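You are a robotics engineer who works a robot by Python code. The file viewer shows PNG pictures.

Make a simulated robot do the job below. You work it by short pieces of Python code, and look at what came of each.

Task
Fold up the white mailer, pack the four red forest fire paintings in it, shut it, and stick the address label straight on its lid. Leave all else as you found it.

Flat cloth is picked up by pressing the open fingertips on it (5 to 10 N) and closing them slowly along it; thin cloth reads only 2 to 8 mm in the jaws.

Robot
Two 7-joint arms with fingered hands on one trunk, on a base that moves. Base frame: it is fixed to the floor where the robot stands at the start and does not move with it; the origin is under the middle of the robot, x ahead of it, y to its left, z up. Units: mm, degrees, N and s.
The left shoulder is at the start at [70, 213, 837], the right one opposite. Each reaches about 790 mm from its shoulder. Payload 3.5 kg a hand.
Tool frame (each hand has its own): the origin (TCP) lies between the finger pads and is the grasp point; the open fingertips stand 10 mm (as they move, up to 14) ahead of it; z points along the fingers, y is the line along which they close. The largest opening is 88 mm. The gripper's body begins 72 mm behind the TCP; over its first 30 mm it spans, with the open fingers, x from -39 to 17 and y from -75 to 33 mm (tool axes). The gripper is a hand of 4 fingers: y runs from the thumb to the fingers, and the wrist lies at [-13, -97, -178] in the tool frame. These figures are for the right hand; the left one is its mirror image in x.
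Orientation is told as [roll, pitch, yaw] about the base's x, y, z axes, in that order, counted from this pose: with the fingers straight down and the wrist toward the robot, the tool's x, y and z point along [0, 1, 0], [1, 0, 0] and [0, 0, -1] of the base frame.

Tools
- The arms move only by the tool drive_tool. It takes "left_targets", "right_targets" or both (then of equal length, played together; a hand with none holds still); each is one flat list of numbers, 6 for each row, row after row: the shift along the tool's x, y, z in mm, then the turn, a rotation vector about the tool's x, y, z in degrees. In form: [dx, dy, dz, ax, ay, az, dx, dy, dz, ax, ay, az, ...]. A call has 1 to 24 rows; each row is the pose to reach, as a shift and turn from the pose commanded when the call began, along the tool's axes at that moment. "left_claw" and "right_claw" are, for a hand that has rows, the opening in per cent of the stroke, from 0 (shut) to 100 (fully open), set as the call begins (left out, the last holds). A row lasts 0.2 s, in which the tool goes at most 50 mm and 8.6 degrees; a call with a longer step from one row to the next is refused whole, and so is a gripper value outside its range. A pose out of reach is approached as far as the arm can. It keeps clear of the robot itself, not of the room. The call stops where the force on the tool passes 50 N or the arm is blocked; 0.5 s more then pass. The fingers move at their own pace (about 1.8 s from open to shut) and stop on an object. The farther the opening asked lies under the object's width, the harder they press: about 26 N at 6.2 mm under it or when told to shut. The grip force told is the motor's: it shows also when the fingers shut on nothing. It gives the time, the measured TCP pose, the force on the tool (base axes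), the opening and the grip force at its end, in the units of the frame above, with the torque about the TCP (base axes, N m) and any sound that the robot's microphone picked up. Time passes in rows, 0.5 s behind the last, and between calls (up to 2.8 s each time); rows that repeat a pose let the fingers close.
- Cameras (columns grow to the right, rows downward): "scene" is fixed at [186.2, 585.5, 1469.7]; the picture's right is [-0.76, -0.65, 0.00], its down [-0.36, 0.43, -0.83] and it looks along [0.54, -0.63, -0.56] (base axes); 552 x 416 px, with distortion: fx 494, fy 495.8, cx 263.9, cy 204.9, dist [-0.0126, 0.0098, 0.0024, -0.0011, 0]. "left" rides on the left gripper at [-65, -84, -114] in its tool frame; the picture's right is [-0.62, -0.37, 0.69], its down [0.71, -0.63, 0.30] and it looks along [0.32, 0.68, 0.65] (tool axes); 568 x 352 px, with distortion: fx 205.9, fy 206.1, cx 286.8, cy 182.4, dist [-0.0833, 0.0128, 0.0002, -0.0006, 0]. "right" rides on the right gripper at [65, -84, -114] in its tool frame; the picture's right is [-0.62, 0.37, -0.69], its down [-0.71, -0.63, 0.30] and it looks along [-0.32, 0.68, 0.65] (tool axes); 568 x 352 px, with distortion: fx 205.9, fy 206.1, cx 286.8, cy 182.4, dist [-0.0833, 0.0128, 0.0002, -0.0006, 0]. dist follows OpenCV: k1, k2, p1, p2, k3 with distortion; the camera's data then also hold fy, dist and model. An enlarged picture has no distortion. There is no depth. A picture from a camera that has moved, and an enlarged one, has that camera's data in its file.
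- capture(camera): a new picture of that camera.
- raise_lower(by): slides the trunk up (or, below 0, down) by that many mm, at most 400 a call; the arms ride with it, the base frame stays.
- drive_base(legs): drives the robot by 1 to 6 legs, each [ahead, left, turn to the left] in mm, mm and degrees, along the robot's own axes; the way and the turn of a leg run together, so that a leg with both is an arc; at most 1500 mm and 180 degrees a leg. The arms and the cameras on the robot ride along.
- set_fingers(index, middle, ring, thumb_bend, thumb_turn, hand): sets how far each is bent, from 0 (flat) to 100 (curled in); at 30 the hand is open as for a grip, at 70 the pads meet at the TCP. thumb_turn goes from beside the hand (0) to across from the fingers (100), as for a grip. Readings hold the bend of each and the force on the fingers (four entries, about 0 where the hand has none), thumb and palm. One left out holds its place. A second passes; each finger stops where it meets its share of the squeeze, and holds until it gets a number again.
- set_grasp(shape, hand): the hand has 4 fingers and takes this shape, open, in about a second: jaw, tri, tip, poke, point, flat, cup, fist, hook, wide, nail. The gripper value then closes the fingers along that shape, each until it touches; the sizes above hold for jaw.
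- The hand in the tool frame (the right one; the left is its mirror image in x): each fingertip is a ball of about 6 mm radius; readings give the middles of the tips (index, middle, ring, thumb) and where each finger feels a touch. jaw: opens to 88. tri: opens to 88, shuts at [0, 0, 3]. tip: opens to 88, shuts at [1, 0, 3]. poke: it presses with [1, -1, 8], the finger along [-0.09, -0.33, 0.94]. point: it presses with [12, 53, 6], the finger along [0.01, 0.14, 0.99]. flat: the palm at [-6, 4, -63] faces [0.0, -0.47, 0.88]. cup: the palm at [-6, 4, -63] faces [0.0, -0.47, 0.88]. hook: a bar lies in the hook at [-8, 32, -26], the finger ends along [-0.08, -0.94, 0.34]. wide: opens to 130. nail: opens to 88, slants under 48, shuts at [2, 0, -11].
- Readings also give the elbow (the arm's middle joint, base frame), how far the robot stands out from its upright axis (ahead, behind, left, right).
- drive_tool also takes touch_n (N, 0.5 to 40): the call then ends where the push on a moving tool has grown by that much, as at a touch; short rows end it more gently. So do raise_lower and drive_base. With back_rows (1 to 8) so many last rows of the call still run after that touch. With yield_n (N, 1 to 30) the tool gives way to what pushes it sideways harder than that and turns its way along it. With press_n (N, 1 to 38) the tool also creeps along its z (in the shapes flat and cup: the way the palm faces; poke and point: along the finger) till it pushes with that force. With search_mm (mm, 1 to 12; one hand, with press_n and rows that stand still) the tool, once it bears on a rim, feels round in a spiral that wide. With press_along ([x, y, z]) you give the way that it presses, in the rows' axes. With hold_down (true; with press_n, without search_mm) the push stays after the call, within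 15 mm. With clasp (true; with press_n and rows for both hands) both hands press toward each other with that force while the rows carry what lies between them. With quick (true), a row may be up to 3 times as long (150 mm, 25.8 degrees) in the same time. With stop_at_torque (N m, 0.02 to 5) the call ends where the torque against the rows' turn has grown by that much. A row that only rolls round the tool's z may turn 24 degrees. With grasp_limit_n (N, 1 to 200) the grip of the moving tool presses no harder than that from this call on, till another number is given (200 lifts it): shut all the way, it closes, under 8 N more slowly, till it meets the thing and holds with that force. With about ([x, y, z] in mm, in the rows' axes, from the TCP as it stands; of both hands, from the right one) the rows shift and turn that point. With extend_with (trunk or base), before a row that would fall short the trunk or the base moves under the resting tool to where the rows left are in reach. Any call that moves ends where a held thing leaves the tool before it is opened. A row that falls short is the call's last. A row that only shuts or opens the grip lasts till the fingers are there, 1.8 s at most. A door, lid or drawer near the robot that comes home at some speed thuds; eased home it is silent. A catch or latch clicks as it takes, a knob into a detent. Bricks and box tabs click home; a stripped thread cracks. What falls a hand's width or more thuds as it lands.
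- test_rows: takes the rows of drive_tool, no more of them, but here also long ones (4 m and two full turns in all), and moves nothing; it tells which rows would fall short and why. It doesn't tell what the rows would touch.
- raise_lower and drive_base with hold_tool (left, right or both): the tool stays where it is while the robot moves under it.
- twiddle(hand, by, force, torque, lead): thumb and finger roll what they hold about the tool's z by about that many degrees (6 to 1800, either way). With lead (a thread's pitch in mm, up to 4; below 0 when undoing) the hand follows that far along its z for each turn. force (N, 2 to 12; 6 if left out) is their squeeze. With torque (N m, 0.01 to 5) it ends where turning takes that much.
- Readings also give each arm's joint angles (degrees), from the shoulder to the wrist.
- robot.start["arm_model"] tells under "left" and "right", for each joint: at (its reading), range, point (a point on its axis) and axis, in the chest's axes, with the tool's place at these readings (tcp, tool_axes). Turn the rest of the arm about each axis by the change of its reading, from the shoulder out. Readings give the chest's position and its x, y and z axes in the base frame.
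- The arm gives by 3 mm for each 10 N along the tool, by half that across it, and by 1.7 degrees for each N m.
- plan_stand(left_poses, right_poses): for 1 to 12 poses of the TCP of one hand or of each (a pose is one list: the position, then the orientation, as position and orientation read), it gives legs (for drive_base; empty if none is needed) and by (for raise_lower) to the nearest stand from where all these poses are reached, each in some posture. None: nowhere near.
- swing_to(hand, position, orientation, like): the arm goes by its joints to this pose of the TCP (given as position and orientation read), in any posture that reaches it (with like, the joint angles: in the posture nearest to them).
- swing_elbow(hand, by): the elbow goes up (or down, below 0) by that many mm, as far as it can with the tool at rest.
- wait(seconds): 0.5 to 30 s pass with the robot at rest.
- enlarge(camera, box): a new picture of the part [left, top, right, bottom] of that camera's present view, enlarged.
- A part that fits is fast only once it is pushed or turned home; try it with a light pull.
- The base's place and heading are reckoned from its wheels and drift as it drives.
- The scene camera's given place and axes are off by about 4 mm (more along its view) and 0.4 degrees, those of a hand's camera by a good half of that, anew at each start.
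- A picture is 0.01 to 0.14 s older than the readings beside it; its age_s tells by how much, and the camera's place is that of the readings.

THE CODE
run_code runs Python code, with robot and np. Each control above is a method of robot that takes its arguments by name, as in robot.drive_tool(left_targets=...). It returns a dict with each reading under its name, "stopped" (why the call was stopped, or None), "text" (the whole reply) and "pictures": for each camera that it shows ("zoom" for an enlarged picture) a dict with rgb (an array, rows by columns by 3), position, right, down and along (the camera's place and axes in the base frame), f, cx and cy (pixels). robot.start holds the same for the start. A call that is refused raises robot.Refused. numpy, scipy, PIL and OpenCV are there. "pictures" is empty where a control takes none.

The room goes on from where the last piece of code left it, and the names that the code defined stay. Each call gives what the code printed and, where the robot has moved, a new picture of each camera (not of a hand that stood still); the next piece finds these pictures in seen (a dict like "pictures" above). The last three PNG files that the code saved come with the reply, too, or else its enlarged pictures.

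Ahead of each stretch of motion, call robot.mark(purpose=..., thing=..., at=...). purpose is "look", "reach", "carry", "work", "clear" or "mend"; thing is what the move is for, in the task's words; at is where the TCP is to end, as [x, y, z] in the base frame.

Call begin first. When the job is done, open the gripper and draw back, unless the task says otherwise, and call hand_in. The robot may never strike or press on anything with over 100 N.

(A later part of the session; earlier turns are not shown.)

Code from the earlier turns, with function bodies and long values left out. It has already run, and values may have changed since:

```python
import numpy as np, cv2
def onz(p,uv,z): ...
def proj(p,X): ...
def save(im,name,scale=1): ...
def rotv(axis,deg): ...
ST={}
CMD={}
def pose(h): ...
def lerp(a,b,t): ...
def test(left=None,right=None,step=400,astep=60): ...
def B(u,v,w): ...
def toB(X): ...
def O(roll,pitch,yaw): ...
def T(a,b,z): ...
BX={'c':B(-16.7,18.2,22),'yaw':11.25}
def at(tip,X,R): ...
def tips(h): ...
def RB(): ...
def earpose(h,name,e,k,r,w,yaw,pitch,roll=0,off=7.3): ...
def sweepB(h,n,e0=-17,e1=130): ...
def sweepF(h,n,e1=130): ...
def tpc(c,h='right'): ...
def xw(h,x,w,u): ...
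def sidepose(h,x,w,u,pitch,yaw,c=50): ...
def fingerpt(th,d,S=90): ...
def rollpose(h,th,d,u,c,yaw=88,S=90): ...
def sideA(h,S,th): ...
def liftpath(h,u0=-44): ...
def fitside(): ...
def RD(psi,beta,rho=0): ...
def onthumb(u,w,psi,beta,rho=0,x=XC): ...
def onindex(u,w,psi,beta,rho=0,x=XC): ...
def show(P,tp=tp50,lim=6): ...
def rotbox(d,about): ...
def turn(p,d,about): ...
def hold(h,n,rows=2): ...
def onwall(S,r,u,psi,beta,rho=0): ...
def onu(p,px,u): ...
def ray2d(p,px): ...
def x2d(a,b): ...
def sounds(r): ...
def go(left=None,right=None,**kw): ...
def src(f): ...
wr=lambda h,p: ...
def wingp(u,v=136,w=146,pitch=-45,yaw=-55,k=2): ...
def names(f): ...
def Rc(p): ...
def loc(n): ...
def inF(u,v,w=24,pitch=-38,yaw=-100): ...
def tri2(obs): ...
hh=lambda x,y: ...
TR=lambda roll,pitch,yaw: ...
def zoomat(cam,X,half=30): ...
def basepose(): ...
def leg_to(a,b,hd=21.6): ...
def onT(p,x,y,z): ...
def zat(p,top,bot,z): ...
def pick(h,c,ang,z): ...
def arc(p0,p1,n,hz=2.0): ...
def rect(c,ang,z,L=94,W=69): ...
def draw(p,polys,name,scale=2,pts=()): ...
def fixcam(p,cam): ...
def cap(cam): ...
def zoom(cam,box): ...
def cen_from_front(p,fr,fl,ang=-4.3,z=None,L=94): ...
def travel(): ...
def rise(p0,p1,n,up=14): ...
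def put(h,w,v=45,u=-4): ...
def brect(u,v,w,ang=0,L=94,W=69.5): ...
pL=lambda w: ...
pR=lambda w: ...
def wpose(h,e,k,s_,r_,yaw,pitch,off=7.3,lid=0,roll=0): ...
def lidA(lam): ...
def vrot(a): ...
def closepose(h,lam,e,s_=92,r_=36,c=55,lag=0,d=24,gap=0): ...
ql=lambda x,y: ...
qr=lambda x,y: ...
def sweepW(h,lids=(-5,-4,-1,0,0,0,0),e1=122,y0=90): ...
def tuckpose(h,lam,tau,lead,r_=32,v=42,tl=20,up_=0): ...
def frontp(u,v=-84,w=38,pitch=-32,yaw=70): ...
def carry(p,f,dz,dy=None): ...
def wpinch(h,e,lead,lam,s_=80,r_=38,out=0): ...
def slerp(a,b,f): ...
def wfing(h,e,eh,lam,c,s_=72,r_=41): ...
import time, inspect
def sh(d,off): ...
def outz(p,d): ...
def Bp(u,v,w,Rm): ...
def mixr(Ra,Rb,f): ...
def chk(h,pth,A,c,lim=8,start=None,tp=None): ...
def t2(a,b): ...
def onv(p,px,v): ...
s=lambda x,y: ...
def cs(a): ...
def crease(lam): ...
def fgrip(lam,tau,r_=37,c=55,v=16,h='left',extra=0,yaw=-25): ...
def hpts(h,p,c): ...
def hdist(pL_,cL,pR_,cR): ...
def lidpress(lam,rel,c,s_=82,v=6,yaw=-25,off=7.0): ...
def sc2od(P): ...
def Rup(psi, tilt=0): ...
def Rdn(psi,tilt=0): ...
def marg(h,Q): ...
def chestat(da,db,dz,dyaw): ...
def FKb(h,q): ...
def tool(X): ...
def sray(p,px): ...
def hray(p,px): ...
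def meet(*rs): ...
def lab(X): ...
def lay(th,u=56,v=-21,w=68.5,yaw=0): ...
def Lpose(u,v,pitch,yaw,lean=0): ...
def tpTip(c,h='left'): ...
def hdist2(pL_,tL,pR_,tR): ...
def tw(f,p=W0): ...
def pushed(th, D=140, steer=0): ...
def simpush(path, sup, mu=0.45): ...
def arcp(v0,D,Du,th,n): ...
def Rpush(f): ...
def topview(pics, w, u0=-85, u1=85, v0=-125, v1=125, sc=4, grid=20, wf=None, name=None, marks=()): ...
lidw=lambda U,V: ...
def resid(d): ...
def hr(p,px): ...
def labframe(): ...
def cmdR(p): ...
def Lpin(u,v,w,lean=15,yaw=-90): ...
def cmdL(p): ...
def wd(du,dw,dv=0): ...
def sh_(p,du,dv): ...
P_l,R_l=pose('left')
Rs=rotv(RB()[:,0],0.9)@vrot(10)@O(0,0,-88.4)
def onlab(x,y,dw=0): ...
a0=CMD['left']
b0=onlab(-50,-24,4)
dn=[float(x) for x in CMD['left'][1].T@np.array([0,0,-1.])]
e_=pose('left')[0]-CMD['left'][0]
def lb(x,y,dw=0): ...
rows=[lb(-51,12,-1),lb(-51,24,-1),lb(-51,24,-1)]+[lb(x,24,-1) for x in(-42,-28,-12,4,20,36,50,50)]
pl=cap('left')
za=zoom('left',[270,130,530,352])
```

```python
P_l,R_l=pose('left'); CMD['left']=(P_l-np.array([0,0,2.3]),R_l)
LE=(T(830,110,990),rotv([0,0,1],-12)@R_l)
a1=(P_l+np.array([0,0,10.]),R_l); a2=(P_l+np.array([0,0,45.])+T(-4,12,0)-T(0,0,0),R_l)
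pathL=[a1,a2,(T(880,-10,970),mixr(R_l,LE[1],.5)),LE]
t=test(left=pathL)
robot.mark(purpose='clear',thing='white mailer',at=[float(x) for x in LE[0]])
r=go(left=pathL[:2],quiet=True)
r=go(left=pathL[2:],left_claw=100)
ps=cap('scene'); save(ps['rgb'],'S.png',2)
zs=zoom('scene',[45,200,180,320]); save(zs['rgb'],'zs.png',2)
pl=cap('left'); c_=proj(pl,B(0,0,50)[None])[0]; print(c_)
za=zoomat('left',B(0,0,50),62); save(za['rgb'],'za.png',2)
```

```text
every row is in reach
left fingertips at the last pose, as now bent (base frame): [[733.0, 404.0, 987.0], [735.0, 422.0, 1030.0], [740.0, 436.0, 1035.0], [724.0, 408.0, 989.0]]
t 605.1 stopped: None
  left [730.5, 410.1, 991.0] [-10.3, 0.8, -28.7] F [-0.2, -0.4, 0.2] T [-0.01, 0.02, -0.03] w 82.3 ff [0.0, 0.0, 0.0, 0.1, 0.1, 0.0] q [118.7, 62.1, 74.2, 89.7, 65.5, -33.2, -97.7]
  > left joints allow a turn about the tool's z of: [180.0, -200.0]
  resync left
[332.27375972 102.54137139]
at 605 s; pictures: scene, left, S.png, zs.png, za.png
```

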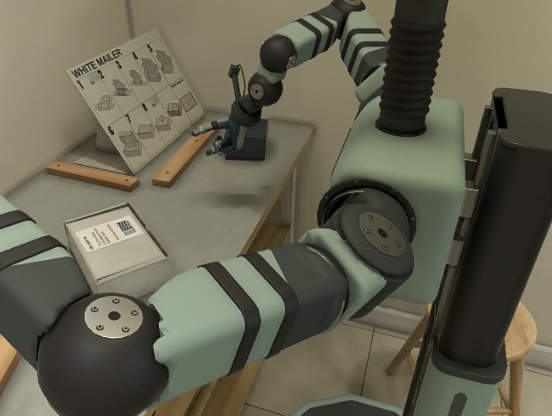

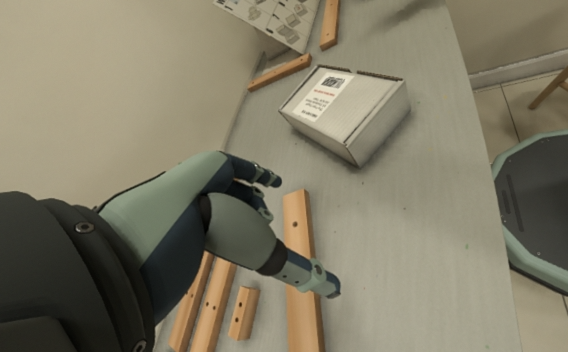

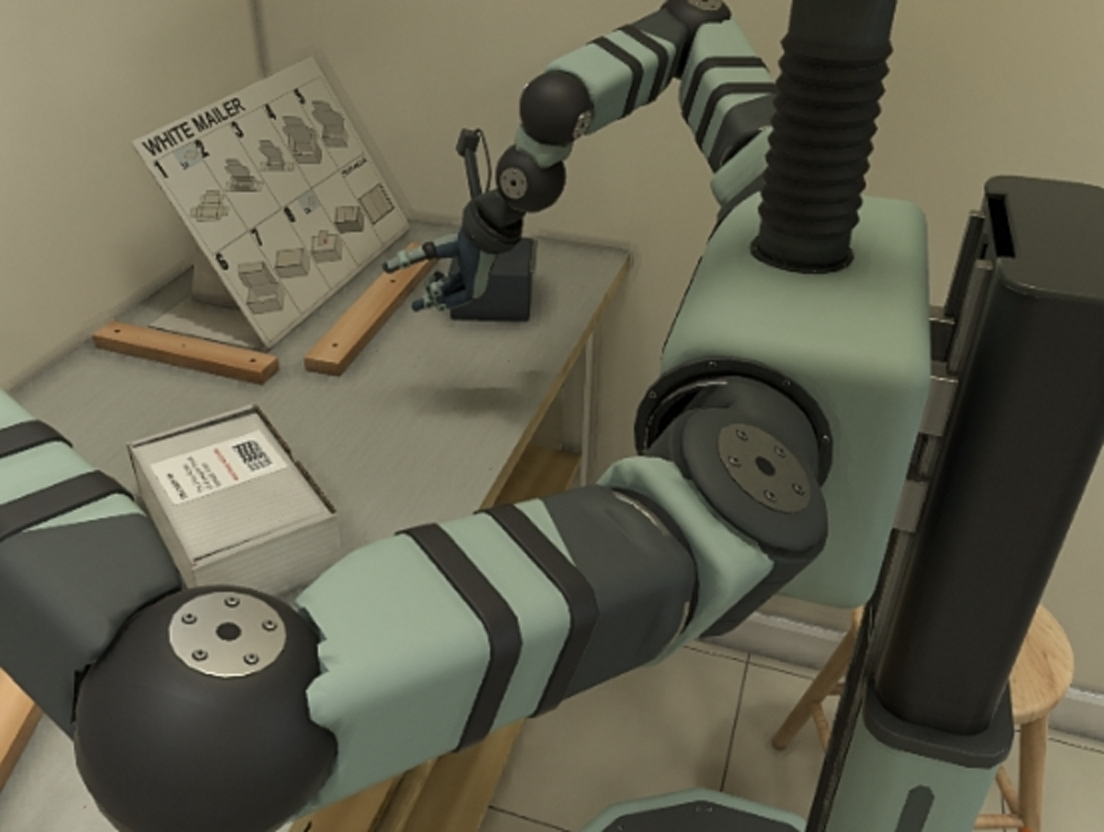

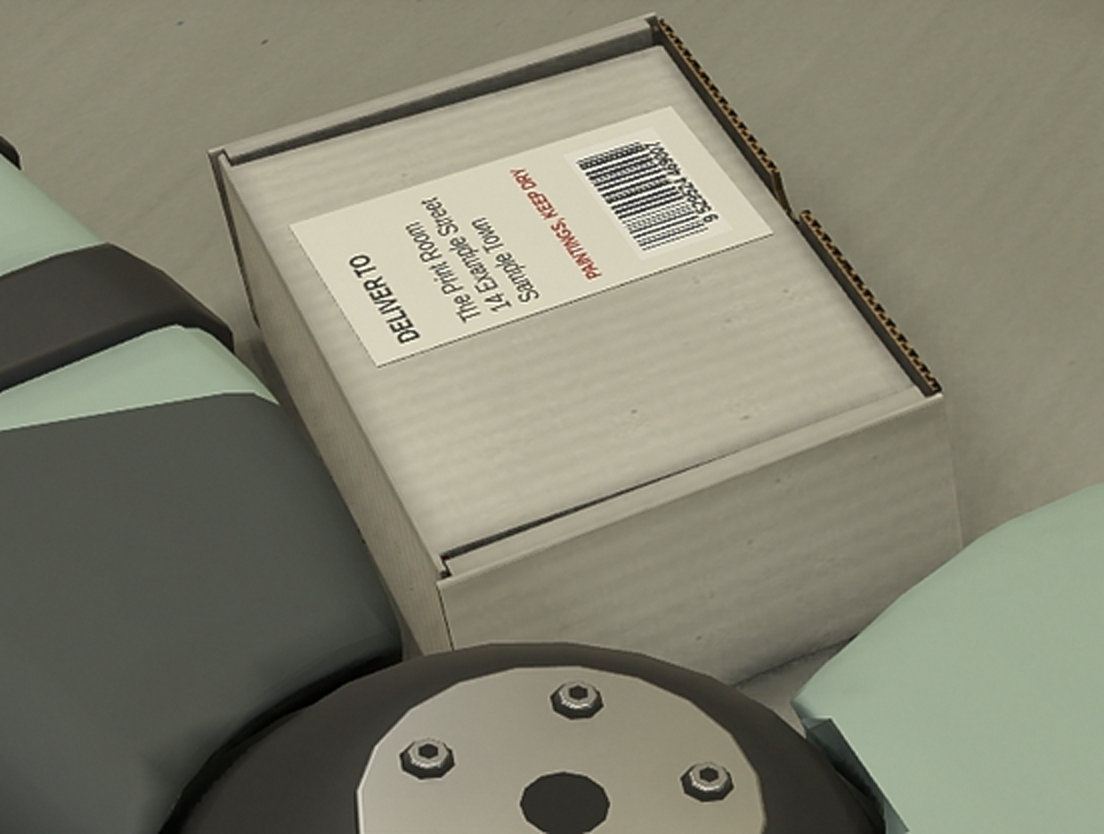

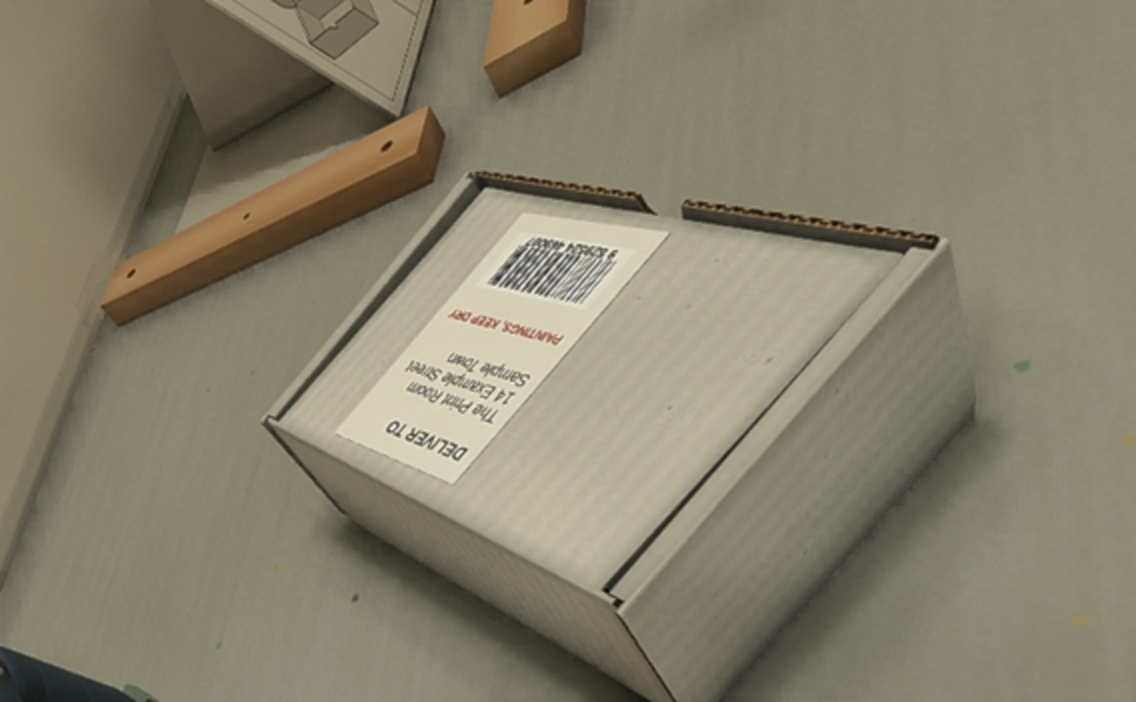

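```python
def onlid(px):
    z=866.
    return onz(zs,s(*px),z)
Lc=[onz(zs,s(*p),802.8+w) for p,w in(((290,226),67.5),((672,106),63.5),((773,235),63.5),((379,366),67.5))]
Bc=[onz(zs,s(*p),802.8+w) for p,w in(((231,168),67.5),((659,45),63),((441,556),67.5))]
ang=lambda d:np.degrees(np.arctan2(d[1],d[0]))
print('label long',ang(Lc[1]-Lc[0]),ang(Lc[2]-Lc[3]),'lid side',ang(Bc[1]-Bc[0]),'| label short',ang(Lc[3]-Lc[0]),ang(Lc[2]-Lc[1]),'lid back',ang(Bc[2]-Bc[0]))
s0=robot.start['pictures']['scene']['rgb']
save(np.hstack([s0,ps['rgb']]),'cmp.png',1.5)
pl=cap('left'); save(pl['rgb'],'oL.png',2)
print(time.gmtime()[3:5])
```

```text
label long -104.78024088633272 -105.26552385193129 lid side -106.43343569010827 | label short 165.50974113989884 164.5180272895755 lid back 163.52498406991006
(8, 57)
at 605 s; pictures: cmp.png, oL.png
```

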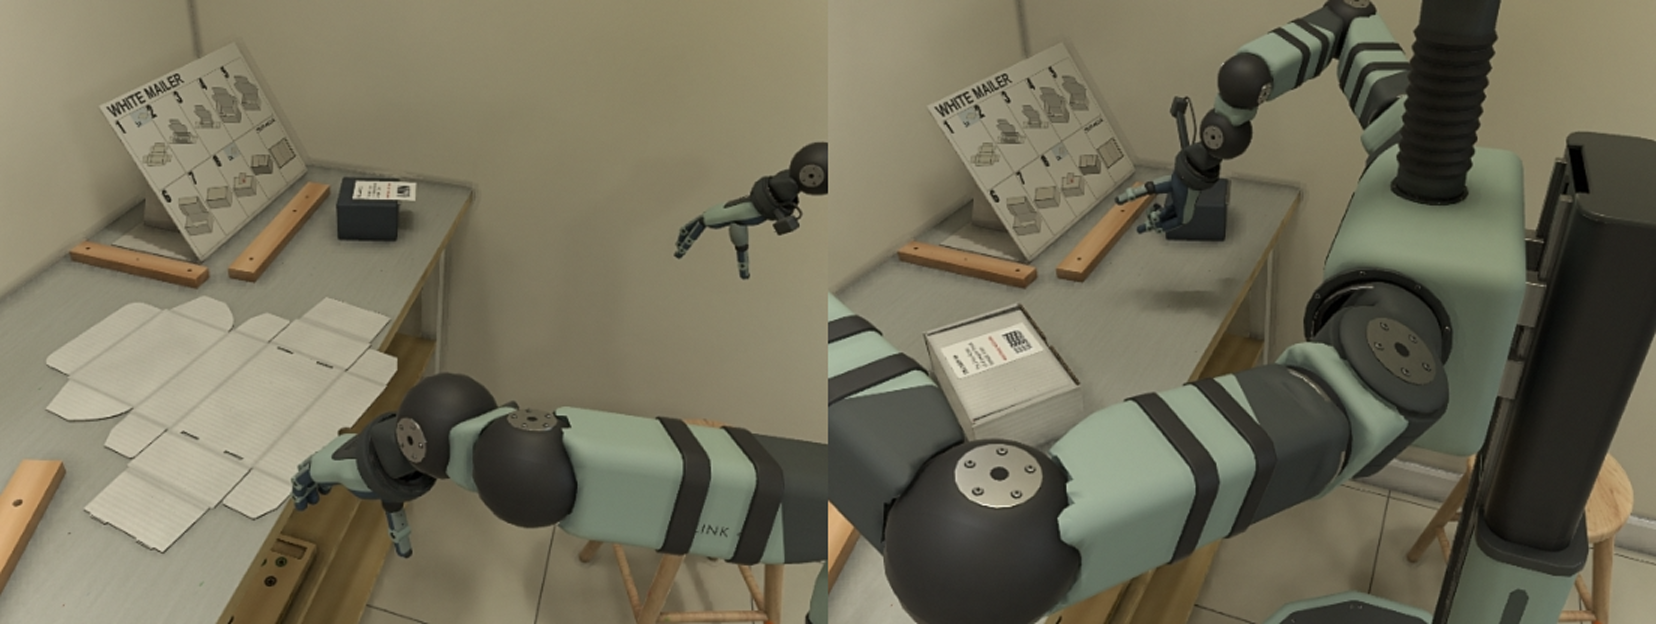

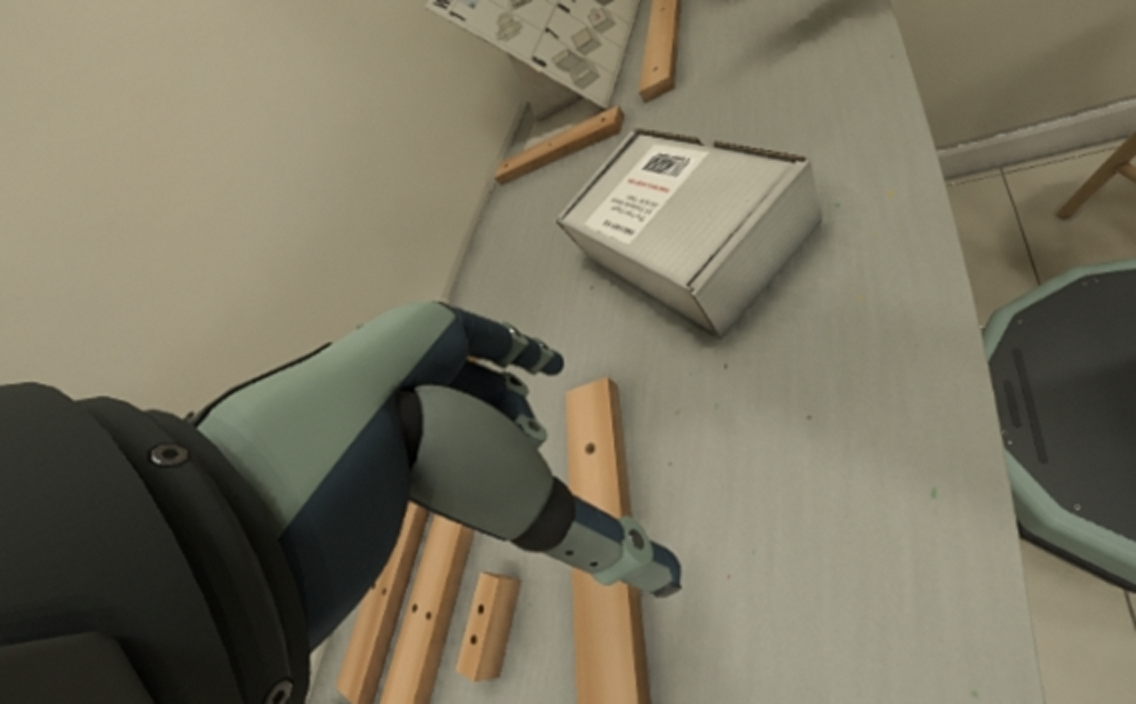

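Request:
hand_in()

```text
Handed in.
```

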